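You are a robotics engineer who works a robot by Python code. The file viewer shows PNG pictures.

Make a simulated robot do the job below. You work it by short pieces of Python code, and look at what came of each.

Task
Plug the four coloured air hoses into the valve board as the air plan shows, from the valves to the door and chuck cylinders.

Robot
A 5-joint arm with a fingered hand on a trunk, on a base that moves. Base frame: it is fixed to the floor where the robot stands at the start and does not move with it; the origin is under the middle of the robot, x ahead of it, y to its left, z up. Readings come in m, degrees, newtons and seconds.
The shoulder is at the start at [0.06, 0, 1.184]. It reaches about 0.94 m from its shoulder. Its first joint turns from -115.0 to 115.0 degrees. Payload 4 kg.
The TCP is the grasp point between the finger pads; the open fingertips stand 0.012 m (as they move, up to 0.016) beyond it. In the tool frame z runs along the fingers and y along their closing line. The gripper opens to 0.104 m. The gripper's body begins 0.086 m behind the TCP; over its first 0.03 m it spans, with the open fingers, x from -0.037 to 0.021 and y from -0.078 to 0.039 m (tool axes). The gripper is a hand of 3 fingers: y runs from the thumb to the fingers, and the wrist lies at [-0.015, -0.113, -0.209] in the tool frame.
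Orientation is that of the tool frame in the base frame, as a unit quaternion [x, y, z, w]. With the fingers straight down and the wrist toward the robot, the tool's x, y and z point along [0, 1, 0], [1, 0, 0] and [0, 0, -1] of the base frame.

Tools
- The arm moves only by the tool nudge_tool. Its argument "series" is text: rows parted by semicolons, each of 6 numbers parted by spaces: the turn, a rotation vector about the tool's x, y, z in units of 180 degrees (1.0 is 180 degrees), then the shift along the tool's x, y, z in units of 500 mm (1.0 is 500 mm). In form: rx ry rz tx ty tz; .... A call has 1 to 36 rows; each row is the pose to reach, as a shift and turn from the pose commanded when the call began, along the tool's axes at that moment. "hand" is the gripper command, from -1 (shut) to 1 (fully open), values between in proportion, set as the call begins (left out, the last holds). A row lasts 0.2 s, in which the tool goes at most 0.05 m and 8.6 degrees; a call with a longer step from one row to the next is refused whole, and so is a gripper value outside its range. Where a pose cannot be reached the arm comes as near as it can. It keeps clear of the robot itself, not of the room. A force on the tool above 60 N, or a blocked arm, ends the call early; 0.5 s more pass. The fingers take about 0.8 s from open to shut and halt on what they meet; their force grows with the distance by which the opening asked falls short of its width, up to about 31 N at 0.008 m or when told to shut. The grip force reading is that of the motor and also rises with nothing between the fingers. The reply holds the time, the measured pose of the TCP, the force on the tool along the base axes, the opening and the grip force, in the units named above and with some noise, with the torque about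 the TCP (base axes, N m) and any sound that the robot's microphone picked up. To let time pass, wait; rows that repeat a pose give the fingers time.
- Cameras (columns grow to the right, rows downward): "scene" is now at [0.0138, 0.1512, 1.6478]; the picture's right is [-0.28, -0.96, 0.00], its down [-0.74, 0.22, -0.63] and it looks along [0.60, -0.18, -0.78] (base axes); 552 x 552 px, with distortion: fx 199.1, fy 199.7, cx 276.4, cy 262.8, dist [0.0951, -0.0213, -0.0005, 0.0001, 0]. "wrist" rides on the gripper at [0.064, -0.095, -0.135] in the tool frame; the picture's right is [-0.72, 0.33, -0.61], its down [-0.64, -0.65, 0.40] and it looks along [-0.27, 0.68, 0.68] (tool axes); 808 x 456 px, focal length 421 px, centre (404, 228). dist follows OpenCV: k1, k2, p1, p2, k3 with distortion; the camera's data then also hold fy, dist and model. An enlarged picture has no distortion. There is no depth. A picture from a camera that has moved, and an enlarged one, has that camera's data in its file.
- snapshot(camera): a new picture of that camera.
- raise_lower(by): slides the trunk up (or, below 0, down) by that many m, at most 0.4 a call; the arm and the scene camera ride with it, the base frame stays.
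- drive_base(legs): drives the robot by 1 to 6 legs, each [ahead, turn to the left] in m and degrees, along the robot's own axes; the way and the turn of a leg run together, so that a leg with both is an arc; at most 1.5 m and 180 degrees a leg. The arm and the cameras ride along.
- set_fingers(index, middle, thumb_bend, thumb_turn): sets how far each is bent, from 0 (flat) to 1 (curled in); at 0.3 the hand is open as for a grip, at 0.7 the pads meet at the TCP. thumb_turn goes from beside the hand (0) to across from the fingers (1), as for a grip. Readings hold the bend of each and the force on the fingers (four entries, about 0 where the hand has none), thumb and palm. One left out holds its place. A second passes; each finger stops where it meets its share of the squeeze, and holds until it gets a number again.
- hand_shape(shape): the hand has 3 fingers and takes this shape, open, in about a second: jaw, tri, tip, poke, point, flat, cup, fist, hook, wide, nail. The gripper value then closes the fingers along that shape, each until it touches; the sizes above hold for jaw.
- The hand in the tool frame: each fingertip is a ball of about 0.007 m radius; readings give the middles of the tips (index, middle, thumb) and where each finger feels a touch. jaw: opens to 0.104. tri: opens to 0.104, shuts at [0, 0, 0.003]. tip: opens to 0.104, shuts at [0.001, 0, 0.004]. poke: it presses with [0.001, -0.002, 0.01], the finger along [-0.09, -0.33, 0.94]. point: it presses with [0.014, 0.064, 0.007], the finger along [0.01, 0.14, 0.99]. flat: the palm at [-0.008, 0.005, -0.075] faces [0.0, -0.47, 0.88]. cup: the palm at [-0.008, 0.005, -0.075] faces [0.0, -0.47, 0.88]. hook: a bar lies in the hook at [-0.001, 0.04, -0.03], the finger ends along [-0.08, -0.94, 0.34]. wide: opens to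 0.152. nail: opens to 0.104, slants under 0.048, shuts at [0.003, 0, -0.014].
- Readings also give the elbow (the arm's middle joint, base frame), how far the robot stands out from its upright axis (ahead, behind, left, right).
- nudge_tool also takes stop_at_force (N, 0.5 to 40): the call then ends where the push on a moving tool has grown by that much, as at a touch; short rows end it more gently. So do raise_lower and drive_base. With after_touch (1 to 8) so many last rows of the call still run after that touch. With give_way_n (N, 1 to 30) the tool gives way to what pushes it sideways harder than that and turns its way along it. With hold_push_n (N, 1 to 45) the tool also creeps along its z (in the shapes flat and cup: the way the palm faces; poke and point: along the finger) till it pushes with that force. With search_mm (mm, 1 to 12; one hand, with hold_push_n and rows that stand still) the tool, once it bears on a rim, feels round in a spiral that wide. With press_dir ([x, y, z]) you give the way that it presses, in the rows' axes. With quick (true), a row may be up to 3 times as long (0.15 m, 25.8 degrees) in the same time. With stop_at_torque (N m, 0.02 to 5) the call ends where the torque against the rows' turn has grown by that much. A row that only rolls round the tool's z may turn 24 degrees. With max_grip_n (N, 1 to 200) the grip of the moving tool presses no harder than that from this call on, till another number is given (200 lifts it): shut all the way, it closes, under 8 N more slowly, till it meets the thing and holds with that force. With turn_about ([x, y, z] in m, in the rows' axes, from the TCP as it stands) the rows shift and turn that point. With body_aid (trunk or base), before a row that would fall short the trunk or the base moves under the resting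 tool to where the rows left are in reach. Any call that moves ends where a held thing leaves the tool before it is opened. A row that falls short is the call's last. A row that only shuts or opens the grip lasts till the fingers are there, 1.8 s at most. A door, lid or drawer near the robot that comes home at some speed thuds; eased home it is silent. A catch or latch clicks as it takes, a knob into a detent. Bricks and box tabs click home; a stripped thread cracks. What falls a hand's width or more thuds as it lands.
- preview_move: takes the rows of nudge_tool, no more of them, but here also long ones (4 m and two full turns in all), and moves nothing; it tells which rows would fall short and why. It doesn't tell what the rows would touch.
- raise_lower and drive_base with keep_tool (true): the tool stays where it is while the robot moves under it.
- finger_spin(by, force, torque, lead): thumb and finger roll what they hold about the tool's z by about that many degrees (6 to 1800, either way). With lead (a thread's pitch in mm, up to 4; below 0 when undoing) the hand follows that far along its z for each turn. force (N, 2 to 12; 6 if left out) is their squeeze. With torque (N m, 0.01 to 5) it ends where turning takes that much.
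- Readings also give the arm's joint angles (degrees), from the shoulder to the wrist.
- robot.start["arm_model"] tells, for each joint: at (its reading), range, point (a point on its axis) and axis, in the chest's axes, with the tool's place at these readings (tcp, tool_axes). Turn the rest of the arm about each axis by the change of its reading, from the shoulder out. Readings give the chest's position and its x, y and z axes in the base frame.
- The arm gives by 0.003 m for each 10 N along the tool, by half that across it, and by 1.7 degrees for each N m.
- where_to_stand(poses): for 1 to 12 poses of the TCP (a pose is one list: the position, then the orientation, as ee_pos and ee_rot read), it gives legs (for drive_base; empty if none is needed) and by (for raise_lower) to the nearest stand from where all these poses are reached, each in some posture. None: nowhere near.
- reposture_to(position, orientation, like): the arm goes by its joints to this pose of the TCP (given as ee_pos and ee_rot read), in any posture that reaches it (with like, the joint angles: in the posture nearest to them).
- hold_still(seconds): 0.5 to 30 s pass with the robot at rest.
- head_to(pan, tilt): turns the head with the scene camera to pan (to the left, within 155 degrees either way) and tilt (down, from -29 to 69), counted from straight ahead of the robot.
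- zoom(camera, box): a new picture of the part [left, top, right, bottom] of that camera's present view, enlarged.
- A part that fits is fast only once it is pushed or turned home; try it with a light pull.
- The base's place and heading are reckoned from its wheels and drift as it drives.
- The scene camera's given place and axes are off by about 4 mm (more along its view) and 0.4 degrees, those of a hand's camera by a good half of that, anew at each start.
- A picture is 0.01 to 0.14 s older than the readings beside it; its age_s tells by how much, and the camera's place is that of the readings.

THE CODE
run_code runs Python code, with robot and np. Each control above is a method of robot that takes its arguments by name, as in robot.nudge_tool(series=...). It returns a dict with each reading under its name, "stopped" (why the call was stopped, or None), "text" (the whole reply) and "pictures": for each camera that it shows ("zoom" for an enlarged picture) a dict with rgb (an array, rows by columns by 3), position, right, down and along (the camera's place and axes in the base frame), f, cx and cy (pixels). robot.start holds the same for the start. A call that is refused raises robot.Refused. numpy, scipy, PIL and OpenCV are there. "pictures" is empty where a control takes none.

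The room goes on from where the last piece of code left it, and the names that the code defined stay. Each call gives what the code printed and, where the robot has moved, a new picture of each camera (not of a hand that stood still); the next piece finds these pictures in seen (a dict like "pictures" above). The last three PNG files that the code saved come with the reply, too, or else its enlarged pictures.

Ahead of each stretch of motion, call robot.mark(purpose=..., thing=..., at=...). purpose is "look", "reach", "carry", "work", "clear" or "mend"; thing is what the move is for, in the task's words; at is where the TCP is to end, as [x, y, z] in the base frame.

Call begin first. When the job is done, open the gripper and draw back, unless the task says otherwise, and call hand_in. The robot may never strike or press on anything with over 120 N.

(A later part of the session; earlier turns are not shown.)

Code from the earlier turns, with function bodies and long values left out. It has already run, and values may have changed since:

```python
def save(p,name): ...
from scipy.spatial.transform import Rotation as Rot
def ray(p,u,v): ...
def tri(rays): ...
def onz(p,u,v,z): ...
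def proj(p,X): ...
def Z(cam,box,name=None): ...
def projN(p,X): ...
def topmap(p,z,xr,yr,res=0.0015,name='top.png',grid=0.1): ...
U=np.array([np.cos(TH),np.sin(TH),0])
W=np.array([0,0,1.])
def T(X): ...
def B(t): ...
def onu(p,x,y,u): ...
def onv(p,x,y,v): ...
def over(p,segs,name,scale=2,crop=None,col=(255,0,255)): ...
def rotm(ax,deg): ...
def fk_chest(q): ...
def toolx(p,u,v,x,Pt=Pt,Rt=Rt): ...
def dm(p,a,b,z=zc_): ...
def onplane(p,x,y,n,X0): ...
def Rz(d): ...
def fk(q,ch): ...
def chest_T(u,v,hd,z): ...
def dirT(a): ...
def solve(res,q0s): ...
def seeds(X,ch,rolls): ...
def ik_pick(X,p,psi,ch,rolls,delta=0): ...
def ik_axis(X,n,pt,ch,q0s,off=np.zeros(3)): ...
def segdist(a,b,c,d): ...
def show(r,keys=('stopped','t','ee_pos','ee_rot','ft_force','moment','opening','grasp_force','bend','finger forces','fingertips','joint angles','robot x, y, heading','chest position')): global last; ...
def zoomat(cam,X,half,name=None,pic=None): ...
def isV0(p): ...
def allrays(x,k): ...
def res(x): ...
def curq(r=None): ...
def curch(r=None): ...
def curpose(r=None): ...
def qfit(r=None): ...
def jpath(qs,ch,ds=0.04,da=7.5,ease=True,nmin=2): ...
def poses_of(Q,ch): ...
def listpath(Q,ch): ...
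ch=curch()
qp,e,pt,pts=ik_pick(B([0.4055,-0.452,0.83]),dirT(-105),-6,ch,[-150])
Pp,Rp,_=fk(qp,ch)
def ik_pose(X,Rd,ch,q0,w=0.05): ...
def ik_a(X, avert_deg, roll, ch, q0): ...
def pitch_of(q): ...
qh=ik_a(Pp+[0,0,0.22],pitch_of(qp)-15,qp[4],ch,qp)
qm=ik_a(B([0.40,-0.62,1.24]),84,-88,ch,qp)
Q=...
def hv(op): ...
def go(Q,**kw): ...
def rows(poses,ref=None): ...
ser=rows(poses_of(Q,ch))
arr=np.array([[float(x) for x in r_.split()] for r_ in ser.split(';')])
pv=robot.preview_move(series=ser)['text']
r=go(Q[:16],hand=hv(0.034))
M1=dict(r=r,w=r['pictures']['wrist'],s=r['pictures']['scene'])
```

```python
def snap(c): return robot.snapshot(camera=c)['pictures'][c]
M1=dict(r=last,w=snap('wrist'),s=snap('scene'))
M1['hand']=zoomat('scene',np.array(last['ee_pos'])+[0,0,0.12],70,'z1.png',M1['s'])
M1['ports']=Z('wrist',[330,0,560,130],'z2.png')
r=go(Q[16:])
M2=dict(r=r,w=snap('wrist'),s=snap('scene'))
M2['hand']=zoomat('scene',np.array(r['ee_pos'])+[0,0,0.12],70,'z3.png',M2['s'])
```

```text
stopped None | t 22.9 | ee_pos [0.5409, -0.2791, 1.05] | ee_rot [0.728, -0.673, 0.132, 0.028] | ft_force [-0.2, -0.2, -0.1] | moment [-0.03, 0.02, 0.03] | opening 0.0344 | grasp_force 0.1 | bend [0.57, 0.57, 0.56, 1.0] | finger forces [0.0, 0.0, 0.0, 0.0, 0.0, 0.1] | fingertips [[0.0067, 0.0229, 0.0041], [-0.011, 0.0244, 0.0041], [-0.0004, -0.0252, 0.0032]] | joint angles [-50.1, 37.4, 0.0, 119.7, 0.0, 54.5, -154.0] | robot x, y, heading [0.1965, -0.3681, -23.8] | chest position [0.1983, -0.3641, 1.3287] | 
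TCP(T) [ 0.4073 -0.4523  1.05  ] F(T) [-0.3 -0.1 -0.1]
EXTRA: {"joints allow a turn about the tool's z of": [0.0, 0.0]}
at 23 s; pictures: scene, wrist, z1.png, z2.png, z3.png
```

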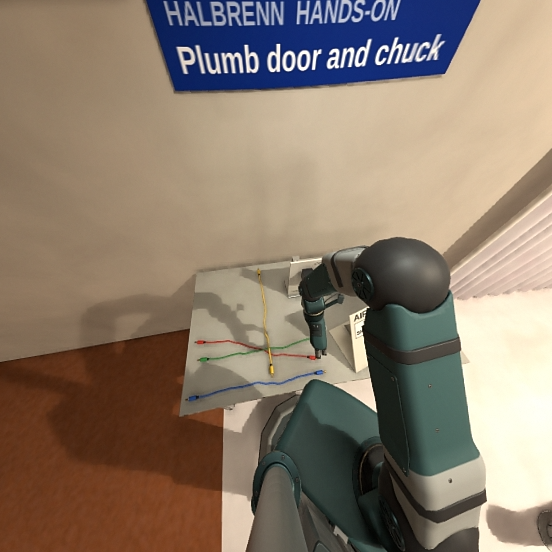

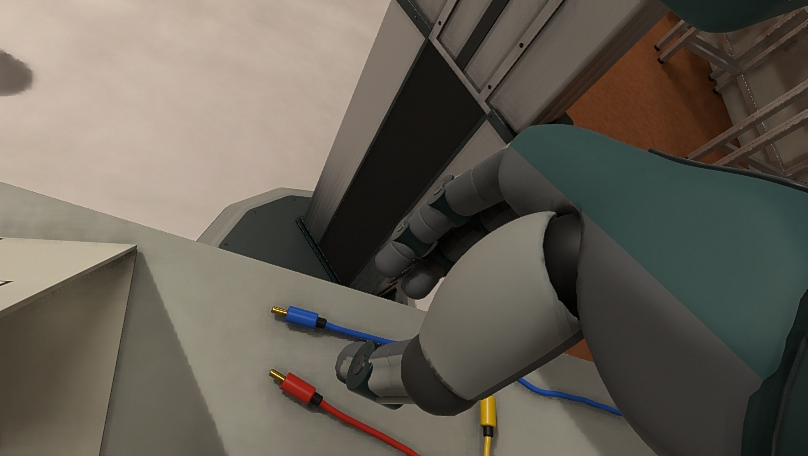

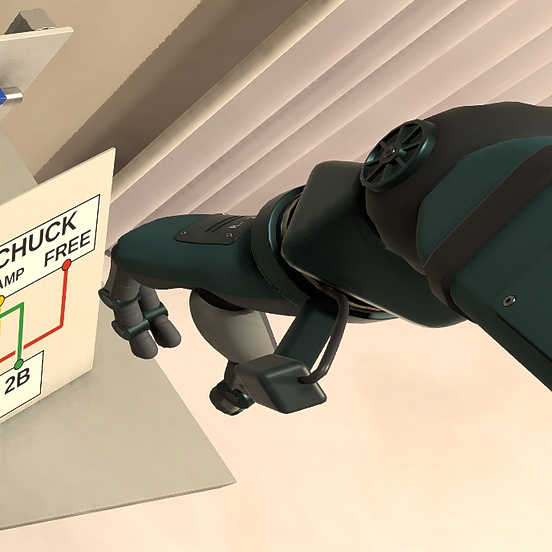

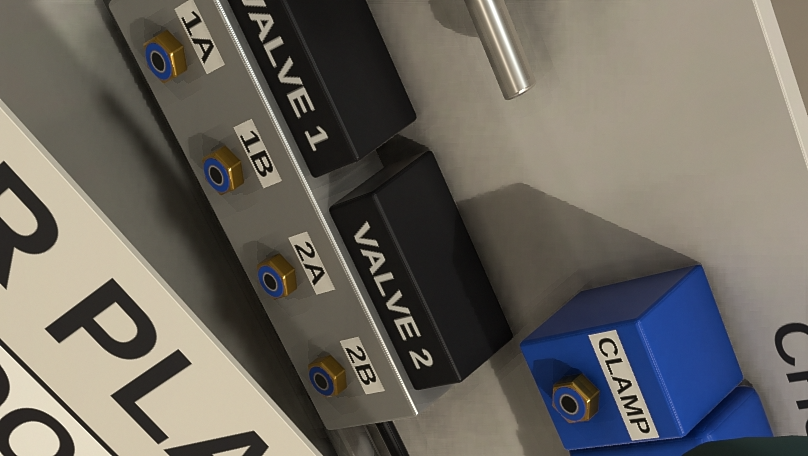

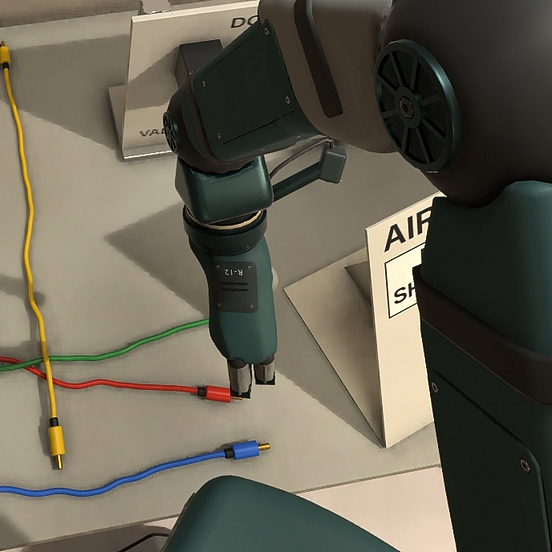

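```python
CAM=np.array([0.0636,-0.0958,-0.1369])
def handsegs(r):
    P,R=curpose(r);q=qfit(r);_,_,pts=fk(q,curch(r))
    cr=np.array([-0.7203,0.3237,-0.6134]);cd=np.array([-0.6393,-0.6528,0.4063]);ca=np.array([-0.2689,0.685,0.6772])
    S=[[P+R@np.array(t)] for t in r['fingertips']]+[[P+R@CAM],[P+R@CAM,P+R@(CAM+0.02*ca)],[P+R@CAM,P+R@(CAM+0.02*cr)],[pts[2],pts[3],pts[4],pts[4]+(pts[4]-pts[3])*2],[pts[3]],[pts[4]]]
    return S
over(M1['hand'],handsegs(M1['r']),'z1.png')
M2['hand2']=zoomat('scene',np.array(last['ee_pos'])+[0.03,0,0.12],44,None,M2['s'])
over(M2['hand2'],handsegs(M2['r']),'z2.png')
for M,k in ((M1,'hand'),(M2,'hand2')):
    P,R=curpose(M['r']);X=P+R@CAM;p=M[k];print('mm per px (2x)',((X-p['position'])@p['along'])/p['f']*500)
M2['plug']=Z('wrist',[200,290,440,425],'z3.png')
```

```text
mm per px (2x) 0.22280007859539983
mm per px (2x) 0.25184729847229204
at 23 s; pictures: z1.png, z2.png, z3.png
```

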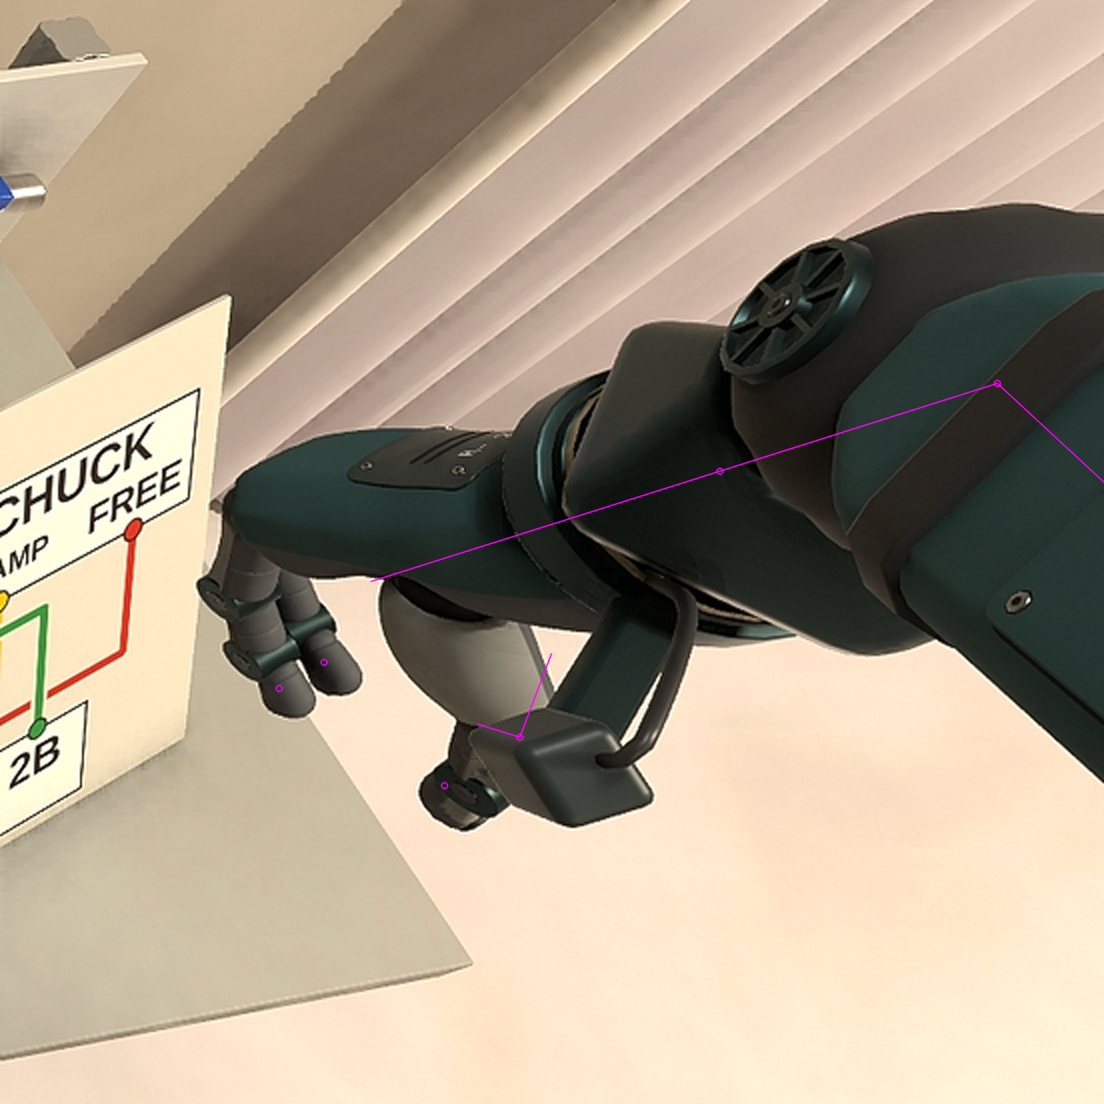

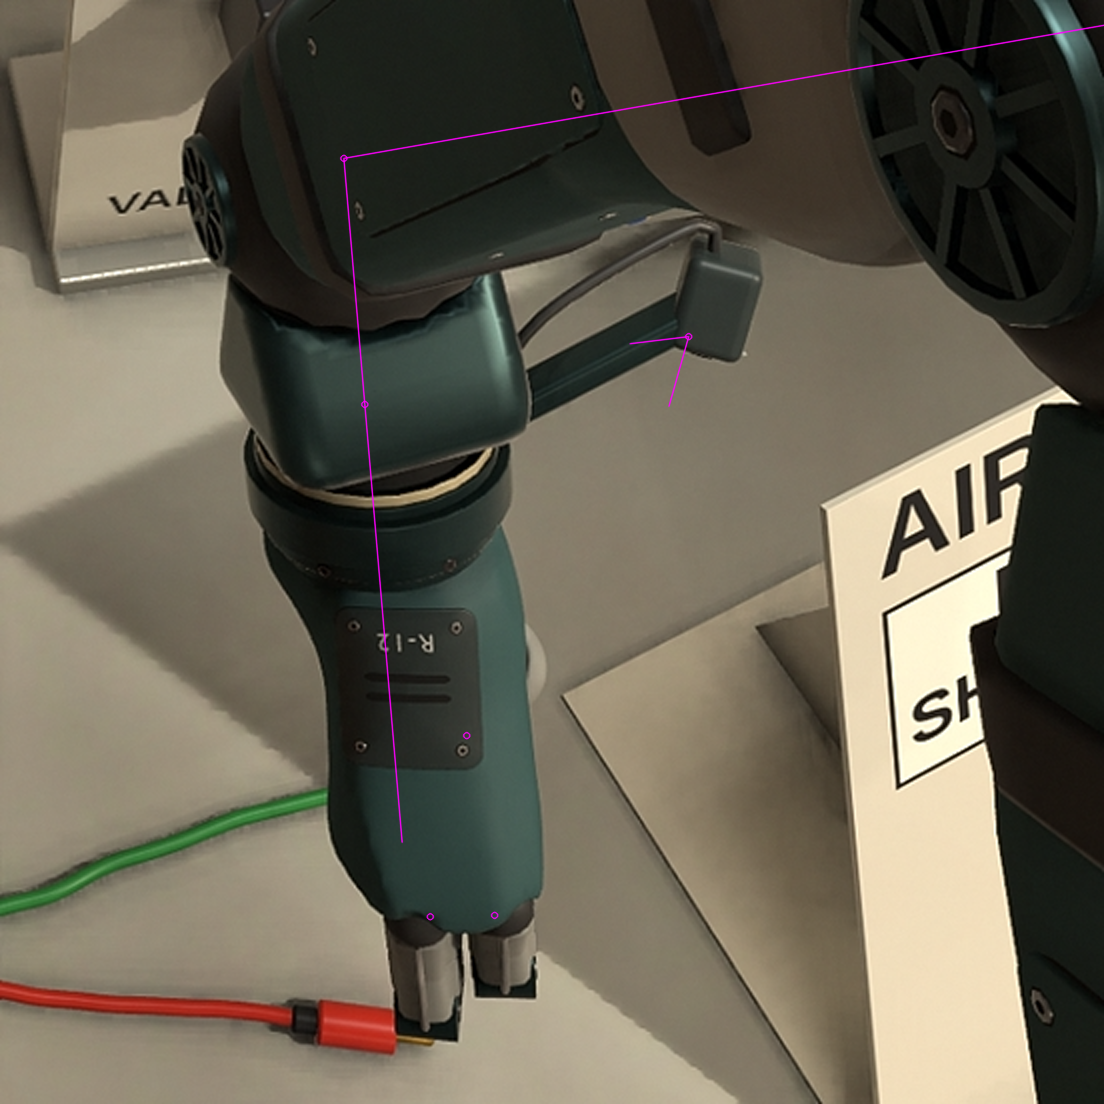

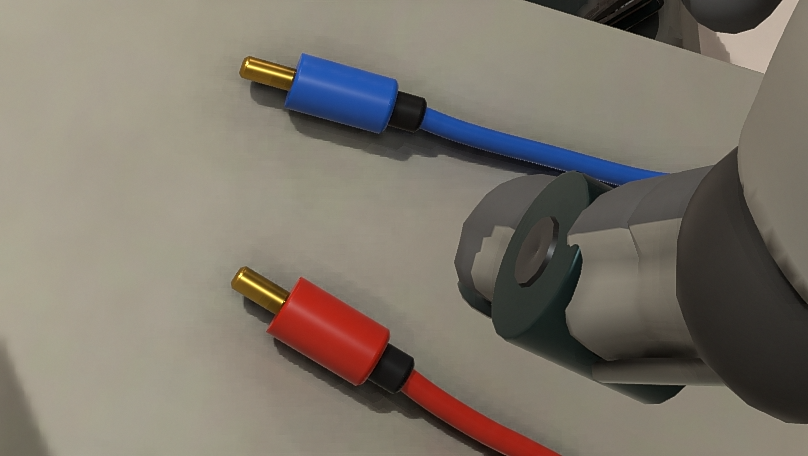

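```python
zz=M2['plug']
print('blue tip',*[T(x) if i==0 else x for i,x in enumerate(tri([ray(zz,241,67),ray(M1['w'],71,37)]))])
print('plan BL',*[T(x) if i==0 else x for i,x in enumerate(tri([ray(M2['w'],137,246),ray(M1['w'],137,146)]))])
print('red tip',*[T(x) if i==0 else x for i,x in enumerate(tri([ray(zz,235,276),ray(M1['w'],199,10)]))])
def plug_on(p,rear,front,z):
    a=onz(p,*rear,z);b=onz(p,*front,z);d=T(b-a)
    return (a+b)/2,np.degrees(np.arctan2(d[1],d[0])),np.linalg.norm(d)
for z in (0.82,0.83,0.84):
    c,a,L=plug_on(zz,(374,356),(285,305),z);print(z,T(c),a,L,dm(zz,(303,278),(268,331),z),plug_on(zz,(398,371),(235,276),z)[1:])
```

```text
blue tip [ 0.3502 -0.4898  0.8361] [0.0012282977052078317, 0.001228297705208011]
plan BL [ 0.3276 -0.6104  0.833 ] [0.0006547531793738026, 0.0006547531793738011]
red tip [ 0.4324 -0.5139  0.9758] [0.028587713764567372, 0.028587713764567237]
0.82 [ 0.4052 -0.4488  0.82  ] -105.5819517216603 0.026259970453004523 0.01635366035159874 (np.float64(-105.97241414441747), np.float64(0.04819232498667468))
0.83 [ 0.4069 -0.4502  0.83  ] -105.58195172166008 0.025585253843215073 0.015933473806079755 (np.float64(-105.97241414441754), np.float64(0.046954084365228736))
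0.84 [ 0.4085 -0.4515  0.84  ] -105.5819517216601 0.024910537233425727 0.015513287260560771 (np.float64(-105.97241414441763), np.float64(0.04571584374378285))
at 23 s; pictures: none, as the robot has not moved
```

```python
def tipsof(r=None): return np.array((r or last)['fingertips'])
def pick_pose(C,ang,psi,ch,rolls,zt,clear=0.0005,sfront=0.001,delta=0):
    p=dirT(ang); X=C.copy()
    tc=np.array([[0.0067,0.0145,0.0041],[-0.011,0.015,0.0041],[0,-0.015,0.0032]])
    to=np.array([[0.0067,0.023,0.0041],[-0.011,0.0244,0.0041],[0,-0.0252,0.0032]])
    for it in range(4):
        q,e,pt,pts=ik_pick(X,p,psi,ch,rolls,delta);P,R,_=fk(q,ch)
        w=tc@R.T; low=min(w[:,2].min(),(to@R.T)[:,2].min())
        l=np.cross(W,p)
        smid=(w[0]@p+w[1]@p)/2; lmid=((w[0]@l+w[1]@l)/2+w[2]@l)/2
        X=C-p*(smid+sfront)-l*lmid; X[2]=zt+0.007+clear-low
    q,e,pt,pts=ik_pick(X,p,psi,ch,rolls,delta);P,R,_=fk(q,ch)
    print('pick q',q.round(1),'err %.4f'%e,'beta %.1f'%np.degrees(np.arcsin(pt[2])),'p_tool',pt,'TCP',T(P),'tip heights over table',((tc@R.T+P)[:,2]-zt).round(4),'wrist',T(pts[3]).round(3),'plug in tool',R.T@(C-P))
    return q,P,R
ch=curch()
C=B([0.408,-0.451,0.838])
qp,Pp,Rp=pick_pose(C,-105.8,-6,ch,[-150],0.830)
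q1=ik_pose(Pp+[0,0,0.05],Rp,ch,qp)
Q=jpath([qfit(),q1],ch);print(len(Q))
robot.mark(purpose='reach',thing='red air hose plug',at=Pp.tolist())
r=go(Q)
M3=dict(r=r,w=snap('wrist'),s=snap('scene'))
M3['plug']=zoomat('wrist',C,90,'z1.png',M3['w'])
```

```text
pick q [ -50.5   78.9   87.1   60.8 -152.6] err 0.0000 beta 19.7 p_tool [0.9412 0.     0.3377] TCP [ 0.4084 -0.4507  0.8435] tip heights over table [0.0134 0.0075 0.0089] wrist [ 0.559 -0.405  1.022] plug in tool [-0.0015 -0.0003  0.0053]
6
stopped None | t 24.7 | ee_pos [0.542, -0.2765, 0.8914] | ee_rot [0.731, -0.659, 0.091, 0.152] | ft_force [-1.0, 0.9, 0.0] | moment [0.0, 0.01, 0.0] | opening 0.0344 | grasp_force 0.0 | bend [0.57, 0.57, 0.56, 1.0] | finger forces [0.0, 0.0, 0.0, 0.0, 0.1, 0.1] | fingertips [[0.0067, 0.0229, 0.0041], [-0.011, 0.0244, 0.0041], [-0.0004, -0.0252, 0.0032]] | joint angles [-50.4, 71.2, 0.0, 93.5, 0.0, 62.0, -152.7] | robot x, y, heading [0.1965, -0.3681, -23.8] | chest position [0.1981, -0.3642, 1.3287] | 
TCP(T) [ 0.4093 -0.4502  0.8914] F(T) [-0.6  1.2  0. ]
EXTRA: {"joints allow a turn about the tool's z of": [0.0, 0.0]}
at 25 s; pictures: scene, wrist, z1.png
```

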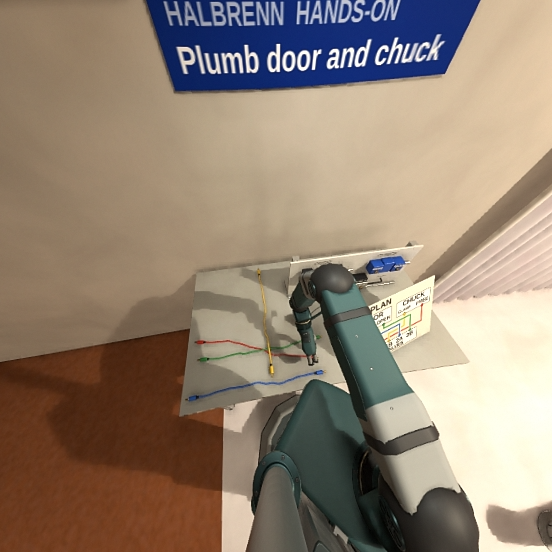

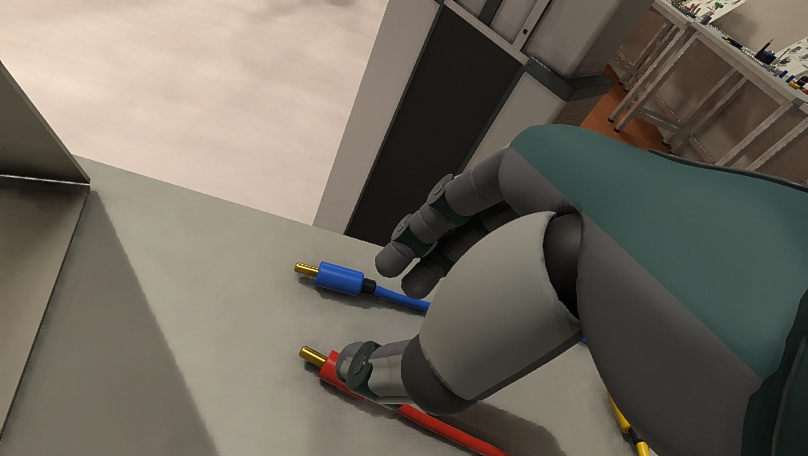

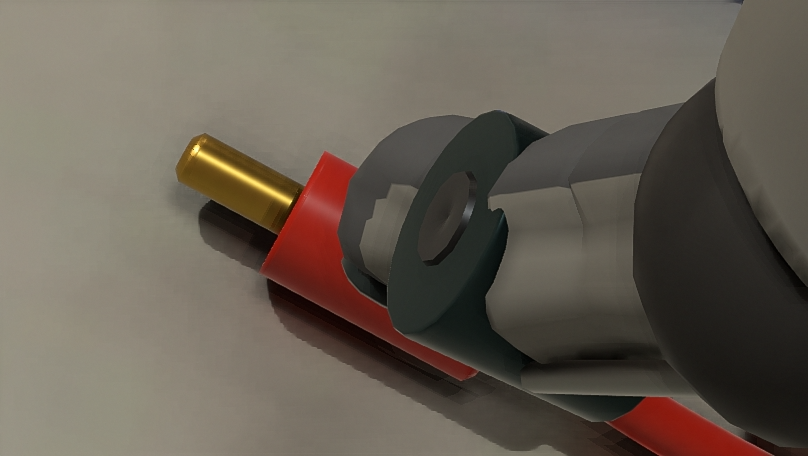

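```python
z3=M3['plug']
def pt3(name,rs):
    X,e=tri(rs);print(name,T(X),np.round(np.array(e)*1000,1));return X
tip=pt3('red tip',[ray(zz,236,276),ray(z3,184,153)])
fr=pt3('red front',[ray(zz,285,305),ray(z3,293,211)])
pt3('blue tip',[ray(zz,241,67),ray(M3['w'],295.5,267.5),ray(M1['w'],71,37)])
pt3('plan BL',[ray(M2['w'],137,246),ray(M1['w'],137,146),ray(M3['w'],91,182)])
def cyl_segs(c,p,r,s0,s1,n=16):
    a=np.cross(p,W if abs(p[2])<0.9 else U);a/=np.linalg.norm(a);b=np.cross(p,a)
    ring=lambda s:[c+p*s+r*(np.cos(t)*a+np.sin(t)*b) for t in np.linspace(0,2*np.pi,n+1)]
    return [ring(s0),ring(s1)]
def plug_segs(c,p): return cyl_segs(c,p,0.008,-0.0125,0.0125)+cyl_segs(c,p,0.003,0.0125,0.0275)+cyl_segs(c,p,0.005,-0.0125,-0.0205)
over(z3,plug_segs(C,dirT(-105.8)),'z1.png',scale=1,col=(0,255,255))
over(zz,plug_segs(C,dirT(-105.8)),'z2.png',scale=1,col=(0,255,255))
```

```text
red tip [ 0.3989 -0.4756  0.8268] [0.2 0.2]
red front [ 0.4029 -0.4619  0.8267] [0.2 0.2]
blue tip [ 0.3501 -0.4895  0.8314] [1.6 1.1 1.8]
plan BL [ 0.3274 -0.611   0.8288] [1.5 1.1 1. ]
at 25 s; pictures: z1.png, z2.png
```

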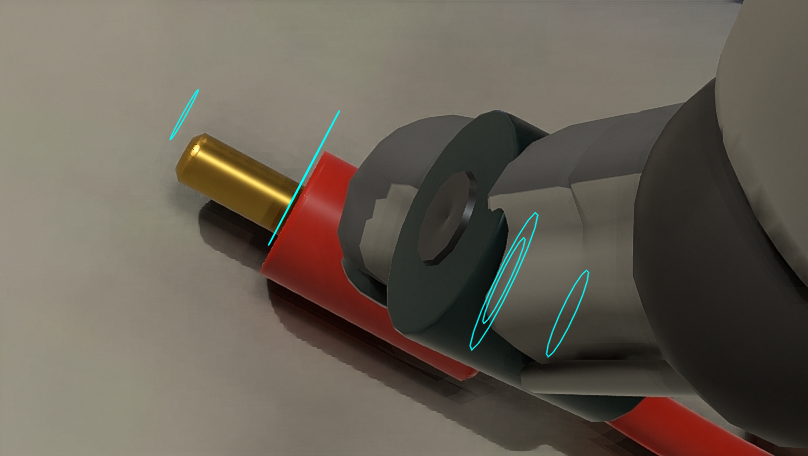

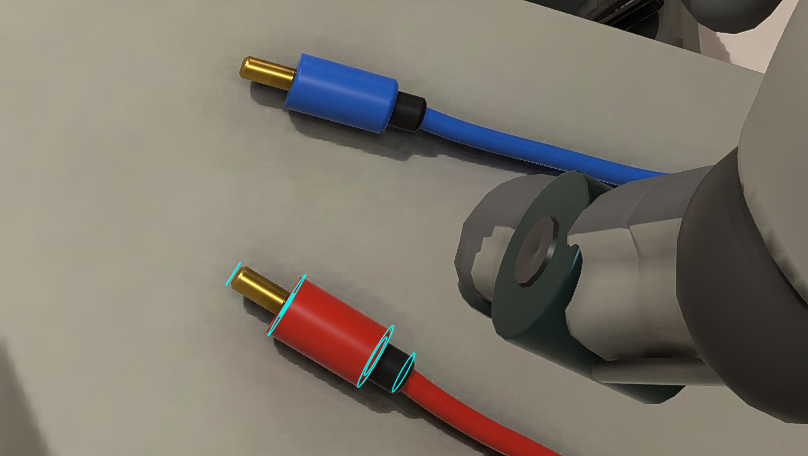

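```python
C=B([0.4075,-0.450,0.830])
ch=curch()
qp,Pp,Rp=pick_pose(C,-106,-6,ch,[-150],0.822)
def line_to(P1,R1,q0,ch,steps):
    # steps: list of TCP positions; keeps the orientation as near as the 5 joints allow
    Q=[];q=q0
    for X in steps:
        q=ik_pose(X,R1,ch,q);Q.append(q)
    return np.array(Q)
# model offset: measured minus model at the same joint readings
def modoff(r=None): return curpose(r)[0]-fk(curq(r),curch(r))[0]
print(modoff())
zs_=list(np.arange(0.884,0.850,-0.005))+list(np.arange(0.850,0.826,-0.0015))
Q=line_to(Pp,Rp,qp,ch,[np.r_[Pp[:2],z] for z in zs_]);print(len(Q))
r=go(Q,stop_at_force=2.0)
M4=dict(r=r,w=snap('wrist'),s=snap('scene'))
M4['plug']=zoomat('wrist',C,90,'z1.png',M4['w'])
P,R=curpose();print((tipsof()@R.T+P)[:,2]-0.007)
```

```text
pick q [ -50.8   80.4   85.7   60.9 -152. ] err 0.0000 beta 20.2 p_tool [0.9385 0.     0.3452] TCP [ 0.4079 -0.4497  0.8355] tip heights over table [0.0135 0.0075 0.009 ] wrist [ 0.559 -0.403  1.014] plug in tool [-0.0015 -0.0003  0.0053]
[-0.0002  0.001  -0.    ]
24
stopped stopped in row 21: the force on the tool changed by as much as was asked; the commanded pose now lies on the row's line, as far along as the tool got | t 29.5 | ee_pos [0.5396, -0.2756, 0.8351] | ee_rot [0.73, -0.659, 0.093, 0.157] | ft_force [-0.5, -1.1, 0.0] | moment [0.02, -0.02, 0.0] | opening 0.0344 | grasp_force 0.2 | bend [0.57, 0.57, 0.56, 1.0] | finger forces [0.1, 0.1, 0.1, 0.1, 0.5, 0.1] | fingertips [[0.0067, 0.0229, 0.0041], [-0.011, 0.0244, 0.0041], [-0.0004, -0.0252, 0.0032]] | joint angles [-50.9, 80.4, 0.0, 85.6, 0.0, 60.9, -152.0] | robot x, y, heading [0.1965, -0.3681, -23.8] | chest position [0.1982, -0.364, 1.3287] | 
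TCP(T) [ 0.4073 -0.4485  0.8351] F(T) [-0.9 -0.9  0. ]
EXTRA: {'touch': [None, None, [-0.0051, -0.0267, 0.0112]], "joints allow a turn about the tool's z of": [0.0, 0.0], 'stopped in row 21': "the force on the tool changed by as much as was asked; the commanded pose now lies on the row's line, as far along as the tool got"}
[0.829  0.8231 0.8223]
at 30 s; pictures: scene, wrist, z1.png
```

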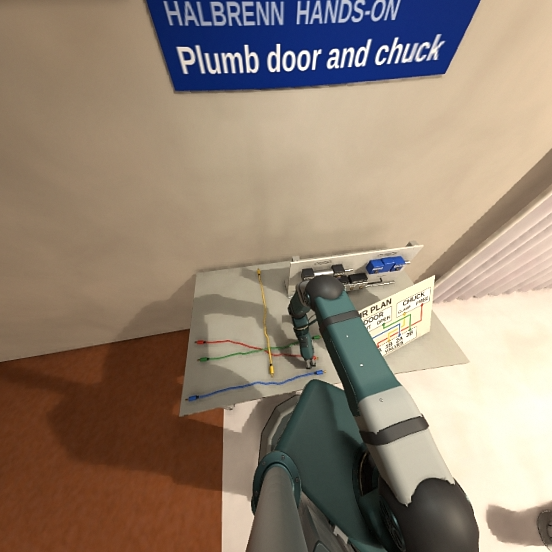

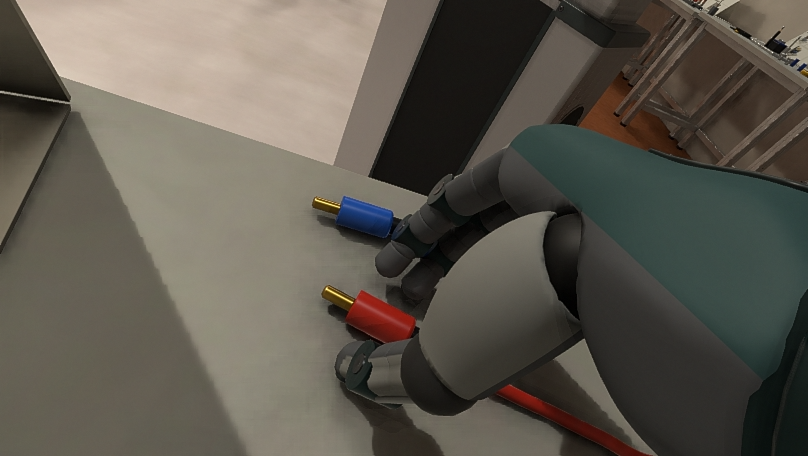

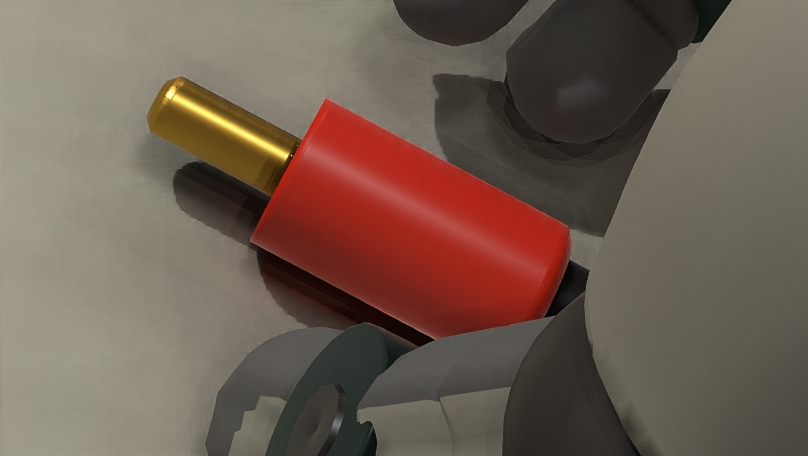

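```python
P,R=curpose();print('touch z',P+R@np.array(last['touch'][2]))
TZ=0.8205
z4=M4['plug']
pt3('red tip',[ray(zz,236,276),ray(z3,184,153),ray(z4,157,101)])
pt3('red front',[ray(zz,285,305),ray(z3,293,211),ray(z4,289,171)])
fr=onz(z4,289,171,TZ+0.008);tp=onz(z4,157,101,TZ+0.008);re=onz(z4,533,297,TZ+0.008)
print('dia',dm(z4,(327,99),(251,241),TZ+0.008),'nozzle',dm(z4,(300,139),(271,194),TZ+0.008),np.linalg.norm(tp-fr),np.linalg.norm(re-fr))
p=(tp-re)/np.linalg.norm(tp-re);c=(fr+re)/2;print(T(c),np.degrees(np.arctan2(T(p)[1],T(p)[0])),'in tool',R.T@(c-P),R.T@p)
print('s of tips',(tipsof()@R.T+P-c)@p,'lat',(tipsof()@R.T+P-c)@np.cross(W,p),'h',(tipsof()@R.T+P-c)[:,2])
over(M4['w'],[[P+R@t] for t in tipsof()]+[[P+R@np.array(last['touch'][2])]]+plug_segs(c,p),'z1.png',scale=3,crop=(290,210,500,420),col=(0,255,255))
```

```text
touch z [ 0.5647 -0.2726  0.8201]
red tip [ 0.3993 -0.4754  0.828 ] [0.5 0.4 0.7]
red front [ 0.4033 -0.4618  0.8281] [0.5 0.3 0.6]
dia 0.01578991845159538 nozzle 0.005950770060695535 0.01405752834980913 0.025918898959848446
[ 0.4069 -0.4488  0.8285] -106.14289249473781 in tool [-0.0019 -0.0004  0.0063] [0.9386 0.0036 0.3449]
s of tips [ 0.0074 -0.0092  0.0002] lat [-0.0226 -0.0248  0.0251] h [0.0075 0.0016 0.0008]
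at 30 s; pictures: z1.png
```

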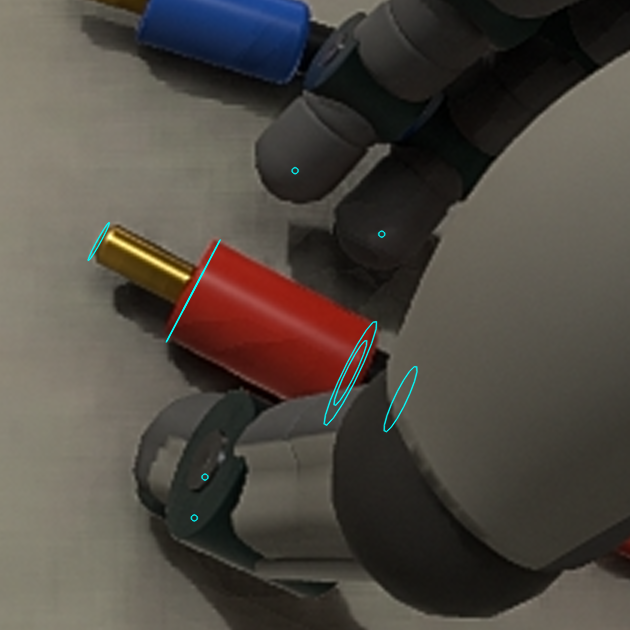

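```python
P,R=curpose()
r=robot.nudge_tool(series=rows([(P+[0,0,-0.0003],R)]*4),hand=-1);show(r)
M5=dict(r=r,w=snap('wrist'))
BOX=[290,235,470,337]
M5['plug']=Z('wrist',BOX,'z1.png')
```

```text
stopped None | t 31.6 | ee_pos [0.5395, -0.2763, 0.8383] | ee_rot [0.73, -0.658, 0.095, 0.157] | ft_force [-0.8, -1.8, 10.9] | moment [-0.09, -0.04, 0.07] | opening 0.0043 | grasp_force 27.2 | bend [0.71, 0.68, 0.66, 1.0] | finger forces [13.7, 8.2, 0.1, 0.1, 21.7, 0.0] | fingertips [[0.0062, 0.0042, 0.003], [-0.0123, 0.0092, 0.0039], [0.0022, -0.0078, 0.0007]] | joint angles [-50.9, 80.0, 0.0, 85.9, 0.0, 61.2, -151.9] | robot x, y, heading [0.1965, -0.3681, -23.8] | chest position [0.1977, -0.3642, 1.3289] | 
TCP(T) [ 0.407  -0.4492  0.8383] F(T) [-1.4 -1.4 10.9]
EXTRA: {'mean force': [-0.58, -0.26, 6.47], 'touch': [[0.0051, 0.0042, 0.0089], [-0.0115, 0.0054, 0.006], [-0.0008, -0.0071, 0.0066]], "joints allow a turn about the tool's z of": [0.0, 0.0]}
at 32 s; pictures: scene, wrist, z1.png
```

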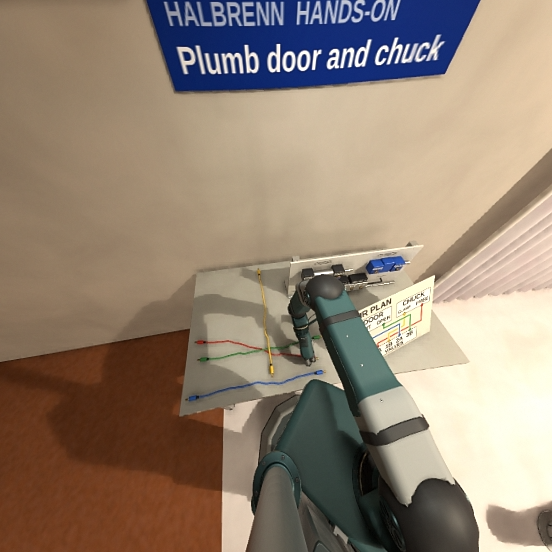

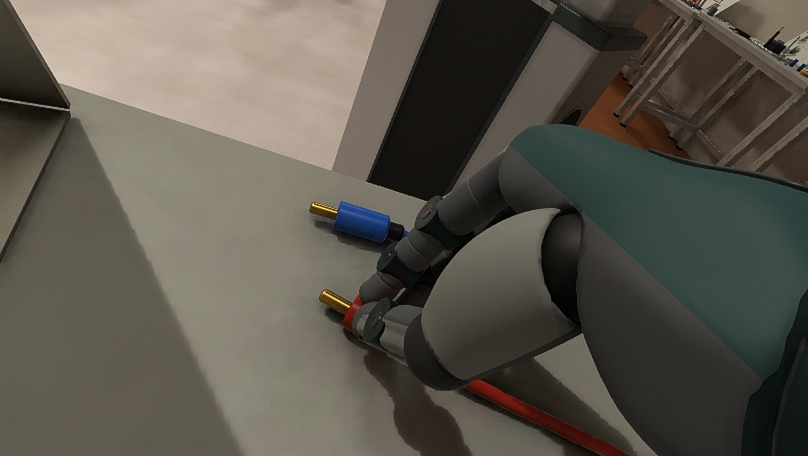

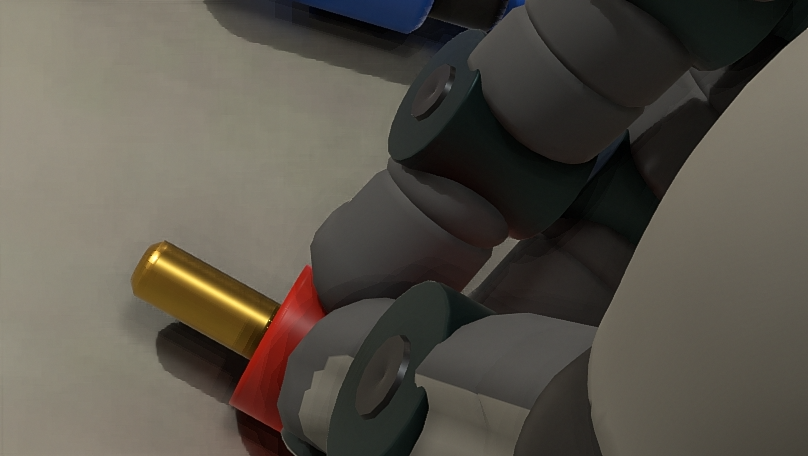

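```python
P,R=curpose()
z5=M5['plug']
fr=onz(z5,269,336,TZ+0.008);tp=onz(z5,141,264,TZ+0.008)
p=(tp-fr)/np.linalg.norm(tp-fr);c=fr-0.013*p;print(T(c),np.degrees(np.arctan2(T(p)[1],T(p)[0])),'in tool',R.T@(c-P),R.T@p)
for nm,pts_ in (('tips',tipsof()),('touch',np.array(last['touch']))):
    w=pts_@R.T+P-c;print(nm,'s',w@p,'lat',w@np.cross(W,p),'h',w[:,2])
zs5=zoomat('scene',c,22,'z1.png')
print(last['text'])
```

```text
[ 0.4093 -0.4502  0.8285] -108.56873513009893 in tool [-0.0029 -0.0035  0.009 ] [0.9349 0.0474 0.3516]
tips s [ 0.0068 -0.01    0.0017] lat [-0.0064 -0.013   0.0054] h [0.0096 0.0029 0.0091]
touch s [ 0.0078 -0.0086  0.001 ] lat [-0.007  -0.0093  0.0039] h [0.0037 0.0008 0.0026]
t: 31.6
ee_pos: [0.5395, -0.2763, 0.8383]
ee_rot: [0.73, -0.658, 0.095, 0.157]
ft_force: [-0.8, -1.8, 10.9]
mean force: [-0.58, -0.26, 6.47]
moment: [-0.09, -0.04, 0.07]
opening: 0.0043
grasp_force: 27.2
shape: jaw
bend: [0.71, 0.68, 0.66, 1.0]
finger forces: [13.7, 8.2, 0.1, 0.1, 21.7, 0.0]
fingertips: [[0.0062, 0.0042, 0.003], [-0.0123, 0.0092, 0.0039], [0.0022, -0.0078, 0.0007]]
touch: [[0.0051, 0.0042, 0.0089], [-0.0115, 0.0054, 0.006], [-0.0008, -0.0071, 0.0066]]
joint angles: [-50.9, 80.0, 0.0, 85.9, 0.0, 61.2, -151.9]
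elbow: [0.5543, -0.2337, 1.3506]
joints allow a turn about the tool's z of: [0.0, 0.0]
trunk travel left (down, up): [-0.842, 0.148]
robot x, y, heading: [0.1965, -0.3681, -23.8]
stands out: [0.416, 0.286, 0.426, 0.326]
chest position: [0.1977, -0.3642, 1.3289]
chest axes: [[0.9141, -0.4054, 0.0003], [0.4054, 0.9141, 0.0001], [-0.0004, 0.0, 1.0]]
head pan, tilt: [35.1, 51.9]
at 32 s; pictures: z1.png
```

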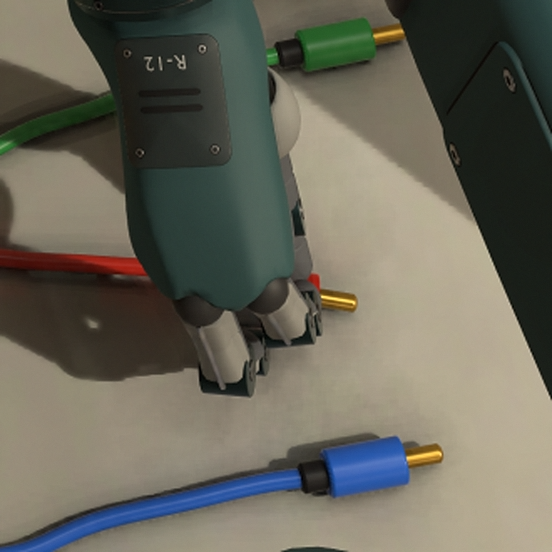

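```python
def pick_pose(C,ang,psi,ch,rolls,zt,clear=0.0,sfront=0.001,delta=0,verbose=True):
    p=dirT(ang); X=C.copy()
    tc=np.array([[0.0067,0.0135,0.0041],[-0.011,0.014,0.0041],[0,-0.014,0.0028]])
    to=np.array([[0.0067,0.021,0.0041],[-0.011,0.0225,0.0041],[0,-0.023,0.0032]])
    rad=np.array([0.007,0.007,0.0087])
    for it in range(4):
        q,e,pt,pts=ik_pick(X,p,psi,ch,rolls,delta);P,R,_=fk(q,ch)
        w=tc@R.T; low=min((w[:,2]-rad).min(),((to@R.T)[:,2]-rad).min())
        l=np.cross(W,p)
        smid=(w[0]@p+w[1]@p)/2; lmid=((w[0]@l+w[1]@l)/2+w[2]@l)/2
        X=C-p*(smid+sfront)-l*lmid; X[2]=zt+clear-low
    q,e,pt,pts=ik_pick(X,p,psi,ch,rolls,delta);P,R,_=fk(q,ch)
    w=tc@R.T+P-C
    if verbose: print('pick q',q.round(1),'err %.4f'%e,'beta %.1f'%np.degrees(np.arcsin(pt[2])),'p_tool',pt.round(3),'TCP',T(P),'tip h',(w[:,2]*1000).round(1),'s',(w@p*1000).round(1),'wrist',T(pts[3]).round(3))
    return q,P,R
TZ=0.8202
ch=curch()
C=B([0.4093,-0.4502,TZ+0.008])
for psi in (-3,-1,1):
  for de in (0,5,8): print(psi,de,end=' ');pick_pose(C,-108.5,psi,ch,[-150],TZ,delta=de)
```

```text
-3 0 pick q [ -51.    79.7   86.9   58.3 -148.3] err 0.0000 beta 21.8 p_tool [0.928 0.    0.372] TCP [ 0.4095 -0.4497  0.8344] tip h [ 5.5 -1.   2.8] s [ 7.2 -9.2  0.5] wrist [ 0.555 -0.402  1.017]
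-3 5 pick q [ -50.6   78.1   89.8   54.9 -155.4] err 0.0000 beta 16.7 p_tool [0.954 0.087 0.287] TCP [ 0.4098 -0.449   0.8335] tip h [ 4.  -1.   1.9] s [ 7.4 -9.4 -1.7] wrist [ 0.547 -0.406  1.024]
-3 8 pick q [ -50.3   77.3   91.2   53.4 -159.6] err 0.0000 beta 13.8 p_tool [0.961 0.139 0.238] TCP [ 0.41   -0.4485  0.8332] tip h [ 3.3 -0.8  1.6] s [ 7.5 -9.5 -3.1] wrist [ 0.543 -0.409  1.027]
-1 0 pick q [ -51.    78.3   89.4   55.  -148.2] err 0.0000 beta 20.9 p_tool [0.934 0.    0.357] TCP [ 0.4094 -0.4497  0.8347] tip h [ 5.3 -1.   3.7] s [ 7.3 -9.3  0.5] wrist [ 0.548 -0.403  1.023]
-1 5 pick q [ -50.6   76.8   92.2   51.7 -155.3] err 0.0000 beta 15.8 p_tool [0.958 0.087 0.273] TCP [ 0.4096 -0.449   0.8339] tip h [ 3.8 -1.   2.8] s [ 7.5 -9.5 -1.7] wrist [ 0.54  -0.407  1.029]
-1 8 pick q [ -50.3   76.2   93.4   50.2 -159.6] err 0.0000 beta 12.9 p_tool [0.965 0.139 0.224] TCP [ 0.4098 -0.4485  0.8334] tip h [ 3.  -1.   2.2] s [ 7.5 -9.5 -3.1] wrist [ 0.536 -0.409  1.032]
1 0 pick q [ -51.    77.    91.8   51.7 -148.2] err 0.0000 beta 20.0 p_tool [0.94  0.    0.342] TCP [ 0.4092 -0.4498  0.8352] tip h [ 5.2 -0.9  4.6] s [ 7.3 -9.3  0.6] wrist [ 0.541 -0.403  1.029]
1 5 pick q [ -50.6   75.6   94.5   48.5 -155.4] err 0.0000 beta 15.0 p_tool [0.962 0.087 0.258] TCP [ 0.4095 -0.449   0.8344] tip h [ 3.8 -0.9  3.8] s [ 7.5 -9.5 -1.7] wrist [ 0.533 -0.408  1.034]
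1 8 pick q [ -50.3   75.    95.7   47.1 -159.6] err 0.0000 beta 12.1 p_tool [0.968 0.139 0.209] TCP [ 0.4097 -0.4486  0.8339] tip h [ 2.9 -0.9  3.3] s [ 7.5 -9.5 -3.1] wrist [ 0.529 -0.41   1.037]
at 32 s; pictures: none, as the robot has not moved
```

```python
qp,Pp,Rp=pick_pose(C,-108.5,-4,ch,[-150],TZ,delta=6)
robot.mark(purpose='mend',thing='red air hose plug (grip anew)',at=Pp.tolist())
q0=qfit();P,R=curpose()
qa=ik_pose(P+[0,0,0.001],R,ch,q0);qb=ik_pose(Pp+[0,0,0.004],Rp,ch,qp)
r=go(np.array([qa,qa,(qa+qb)/2,qb]),hand=hv(0.03))
Q=line_to(Pp,Rp,qp,ch,[Pp+[0,0,z] for z in np.arange(0.003,-0.003,-0.001)])
r=go(Q,stop_at_force=2.0)
P,R=curpose();print('tip z',(tipsof()@R.T+P)[:,2]-TZ)
M6=dict(r=r,w=snap('wrist'));M6['plug']=Z('wrist',BOX,'z1.png')
```

```text
pick q [ -50.5   78.4   89.2   56.  -156.8] err 0.0000 beta 16.1 p_tool [0.955 0.105 0.277] TCP [ 0.4099 -0.4488  0.8336] tip h [ 4.2 -0.6  1.7] s [ 7.4 -9.4 -2.2] wrist [ 0.549 -0.407  1.022]
stopped None | t 33.3 | ee_pos [0.5428, -0.2761, 0.8347] | ee_rot [0.749, -0.647, 0.081, 0.117] | ft_force [-0.3, 0.7, 0.3] | moment [0.0, 0.0, 0.01] | opening 0.0319 | grasp_force 0.0 | bend [0.58, 0.58, 0.57, 1.0] | finger forces [0.0, 0.0, 0.1, 0.1, 0.0, 0.0] | fingertips [[0.006, 0.0214, 0.0045], [-0.0103, 0.0229, 0.0041], [0.0, -0.023, 0.0028]] | joint angles [-50.3, 78.3, 0.0, 89.2, 0.0, 56.2, -156.7] | robot x, y, heading [0.1965, -0.3681, -23.8] | chest position [0.1983, -0.3641, 1.3287] | 
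TCP(T) [ 0.4102 -0.4501  0.8347] F(T) [-0.   0.8  0.3]
EXTRA: {"joints allow a turn about the tool's z of": [0.0, 0.0]}
stopped stopped in row 4: the force on the tool changed by as much as was asked; the commanded pose now lies on the row's line, as far along as the tool got | t 34.7 | ee_pos [0.5426, -0.2744, 0.8345] | ee_rot [0.753, -0.643, 0.079, 0.116] | ft_force [-0.2, 0.6, 2.7] | moment [-0.03, -0.05, 0.01] | opening 0.0314 | grasp_force 0.1 | bend [0.58, 0.58, 0.58, 1.0] | finger forces [0.0, 0.0, 0.0, 0.1, 2.1, 0.0] | fingertips [[0.006, 0.0214, 0.0045], [-0.0103, 0.0229, 0.0041], [0.0, -0.023, 0.0028]] | joint angles [-50.5, 78.4, 0.0, 89.1, 0.0, 56.1, -157.3] | robot x, y, heading [0.1965, -0.3681, -23.8] | chest position [0.1982, -0.364, 1.3287] | 
TCP(T) [ 0.4106 -0.4485  0.8345] F(T) [0.  0.6 2.7]
EXTRA: {'touch': [None, None, [-0.0048, -0.0243, 0.0108]], "joints allow a turn about the tool's z of": [0.0, 0.0], 'stopped in row 4': "the force on the tool changed by as much as was asked; the commanded pose now lies on the row's line, as far along as the tool got"}
tip z [0.0132 0.0093 0.0099]
at 35 s; pictures: scene, wrist, z1.png
```

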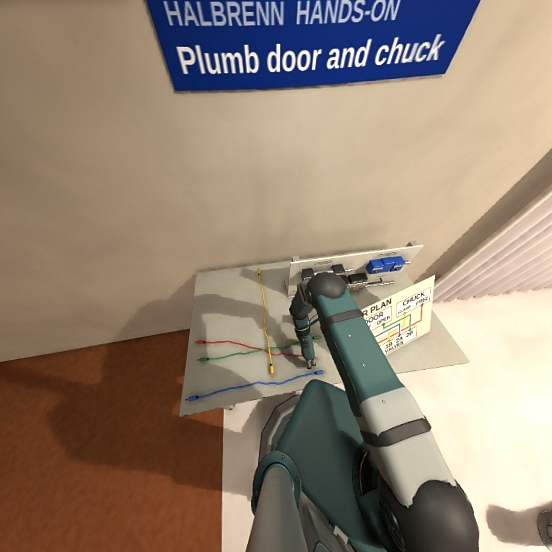

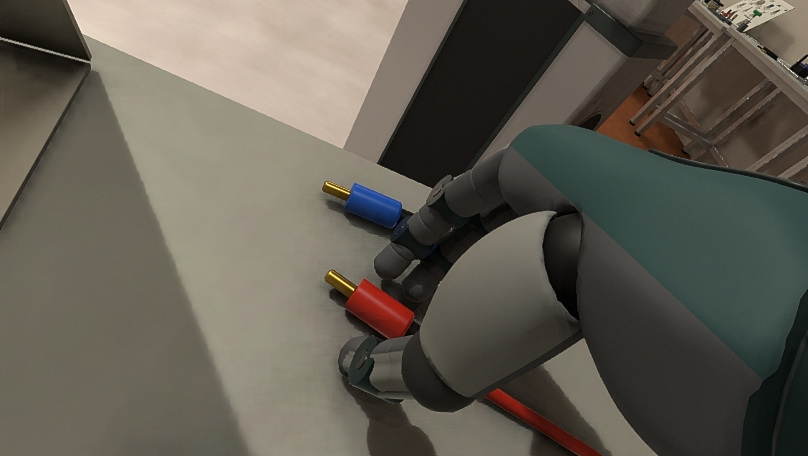

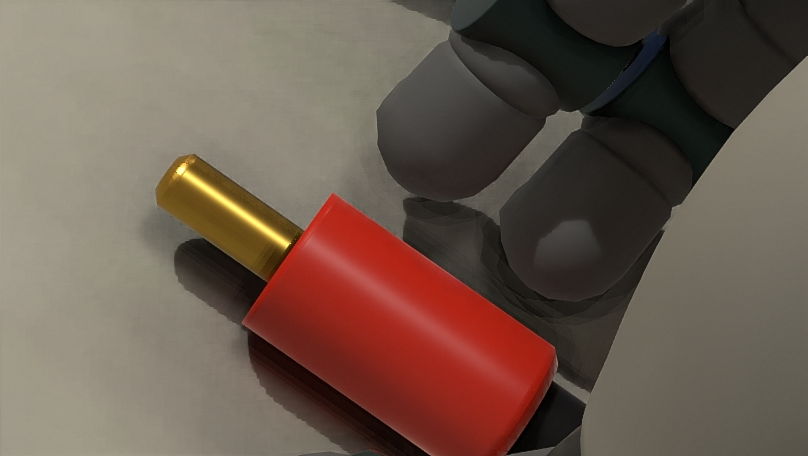

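```python
P,R=curpose()
r=robot.nudge_tool(series='0 0 0 0 0 0; 0 0 0 0 0 0; 0 0 0 0 0 0',hand=-1,max_grip_n=8,hold_push_n=3);show(r)
def graspinfo(c,p):
    P,R=curpose()
    for nm,pts_ in (('tips',tipsof()),('touch',np.array([t if t is not None else [np.nan]*3 for t in last.get('touch',[None]*3)]))):
        w=pts_@R.T+P-c;print(nm,'s',(w@p*1000).round(1),'lat',(w@np.cross(W,p)*1000).round(1),'h',(w[:,2]*1000).round(1))
graspinfo(C,dirT(-108.5))
M7=dict(r=r,w=snap('wrist'));M7['plug']=Z('wrist',BOX,'z1.png')
```

```text
stopped None | t 36.5 | ee_pos [0.543, -0.2744, 0.8333] | ee_rot [0.754, -0.642, 0.079, 0.115] | ft_force [-0.1, 0.0, 3.2] | moment [0.04, 0.03, 0.05] | opening 0.0089 | grasp_force 8.3 | bend [0.66, 0.66, 0.67, 1.0] | finger forces [4.2, 4.3, 0.0, 0.0, 7.0, 0.0] | fingertips [[0.0056, 0.0131, 0.003], [-0.0111, 0.0127, 0.0039], [0.0011, -0.012, 0.0034]] | joint angles [-50.5, 78.3, 0.0, 89.2, 0.0, 56.1, -157.3] | robot x, y, heading [0.1965, -0.3681, -23.8] | chest position [0.1981, -0.3642, 1.3288] | 
TCP(T) [ 0.411  -0.4486  0.8333] F(T) [-0.1  0.   3.2]
EXTRA: {'mean force': [-0.07, 0.2, 2.78], 'touch': [[0.0048, 0.0082, 0.006], [-0.0133, 0.0082, 0.0072], [0.0006, -0.0065, 0.0043]], "joints allow a turn about the tool's z of": [0.0, 0.0]}
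tips s [  5.6 -10.1  -1.4] lat [-11.3 -13.1  13. ] h [ 4.7 -0.7  1.3]
touch s [  5.1 -11.8  -1. ] lat [-6.7 -9.   7.4] h [ 1.2 -4.8  0.7]
at 36 s; pictures: scene, wrist, z1.png
```

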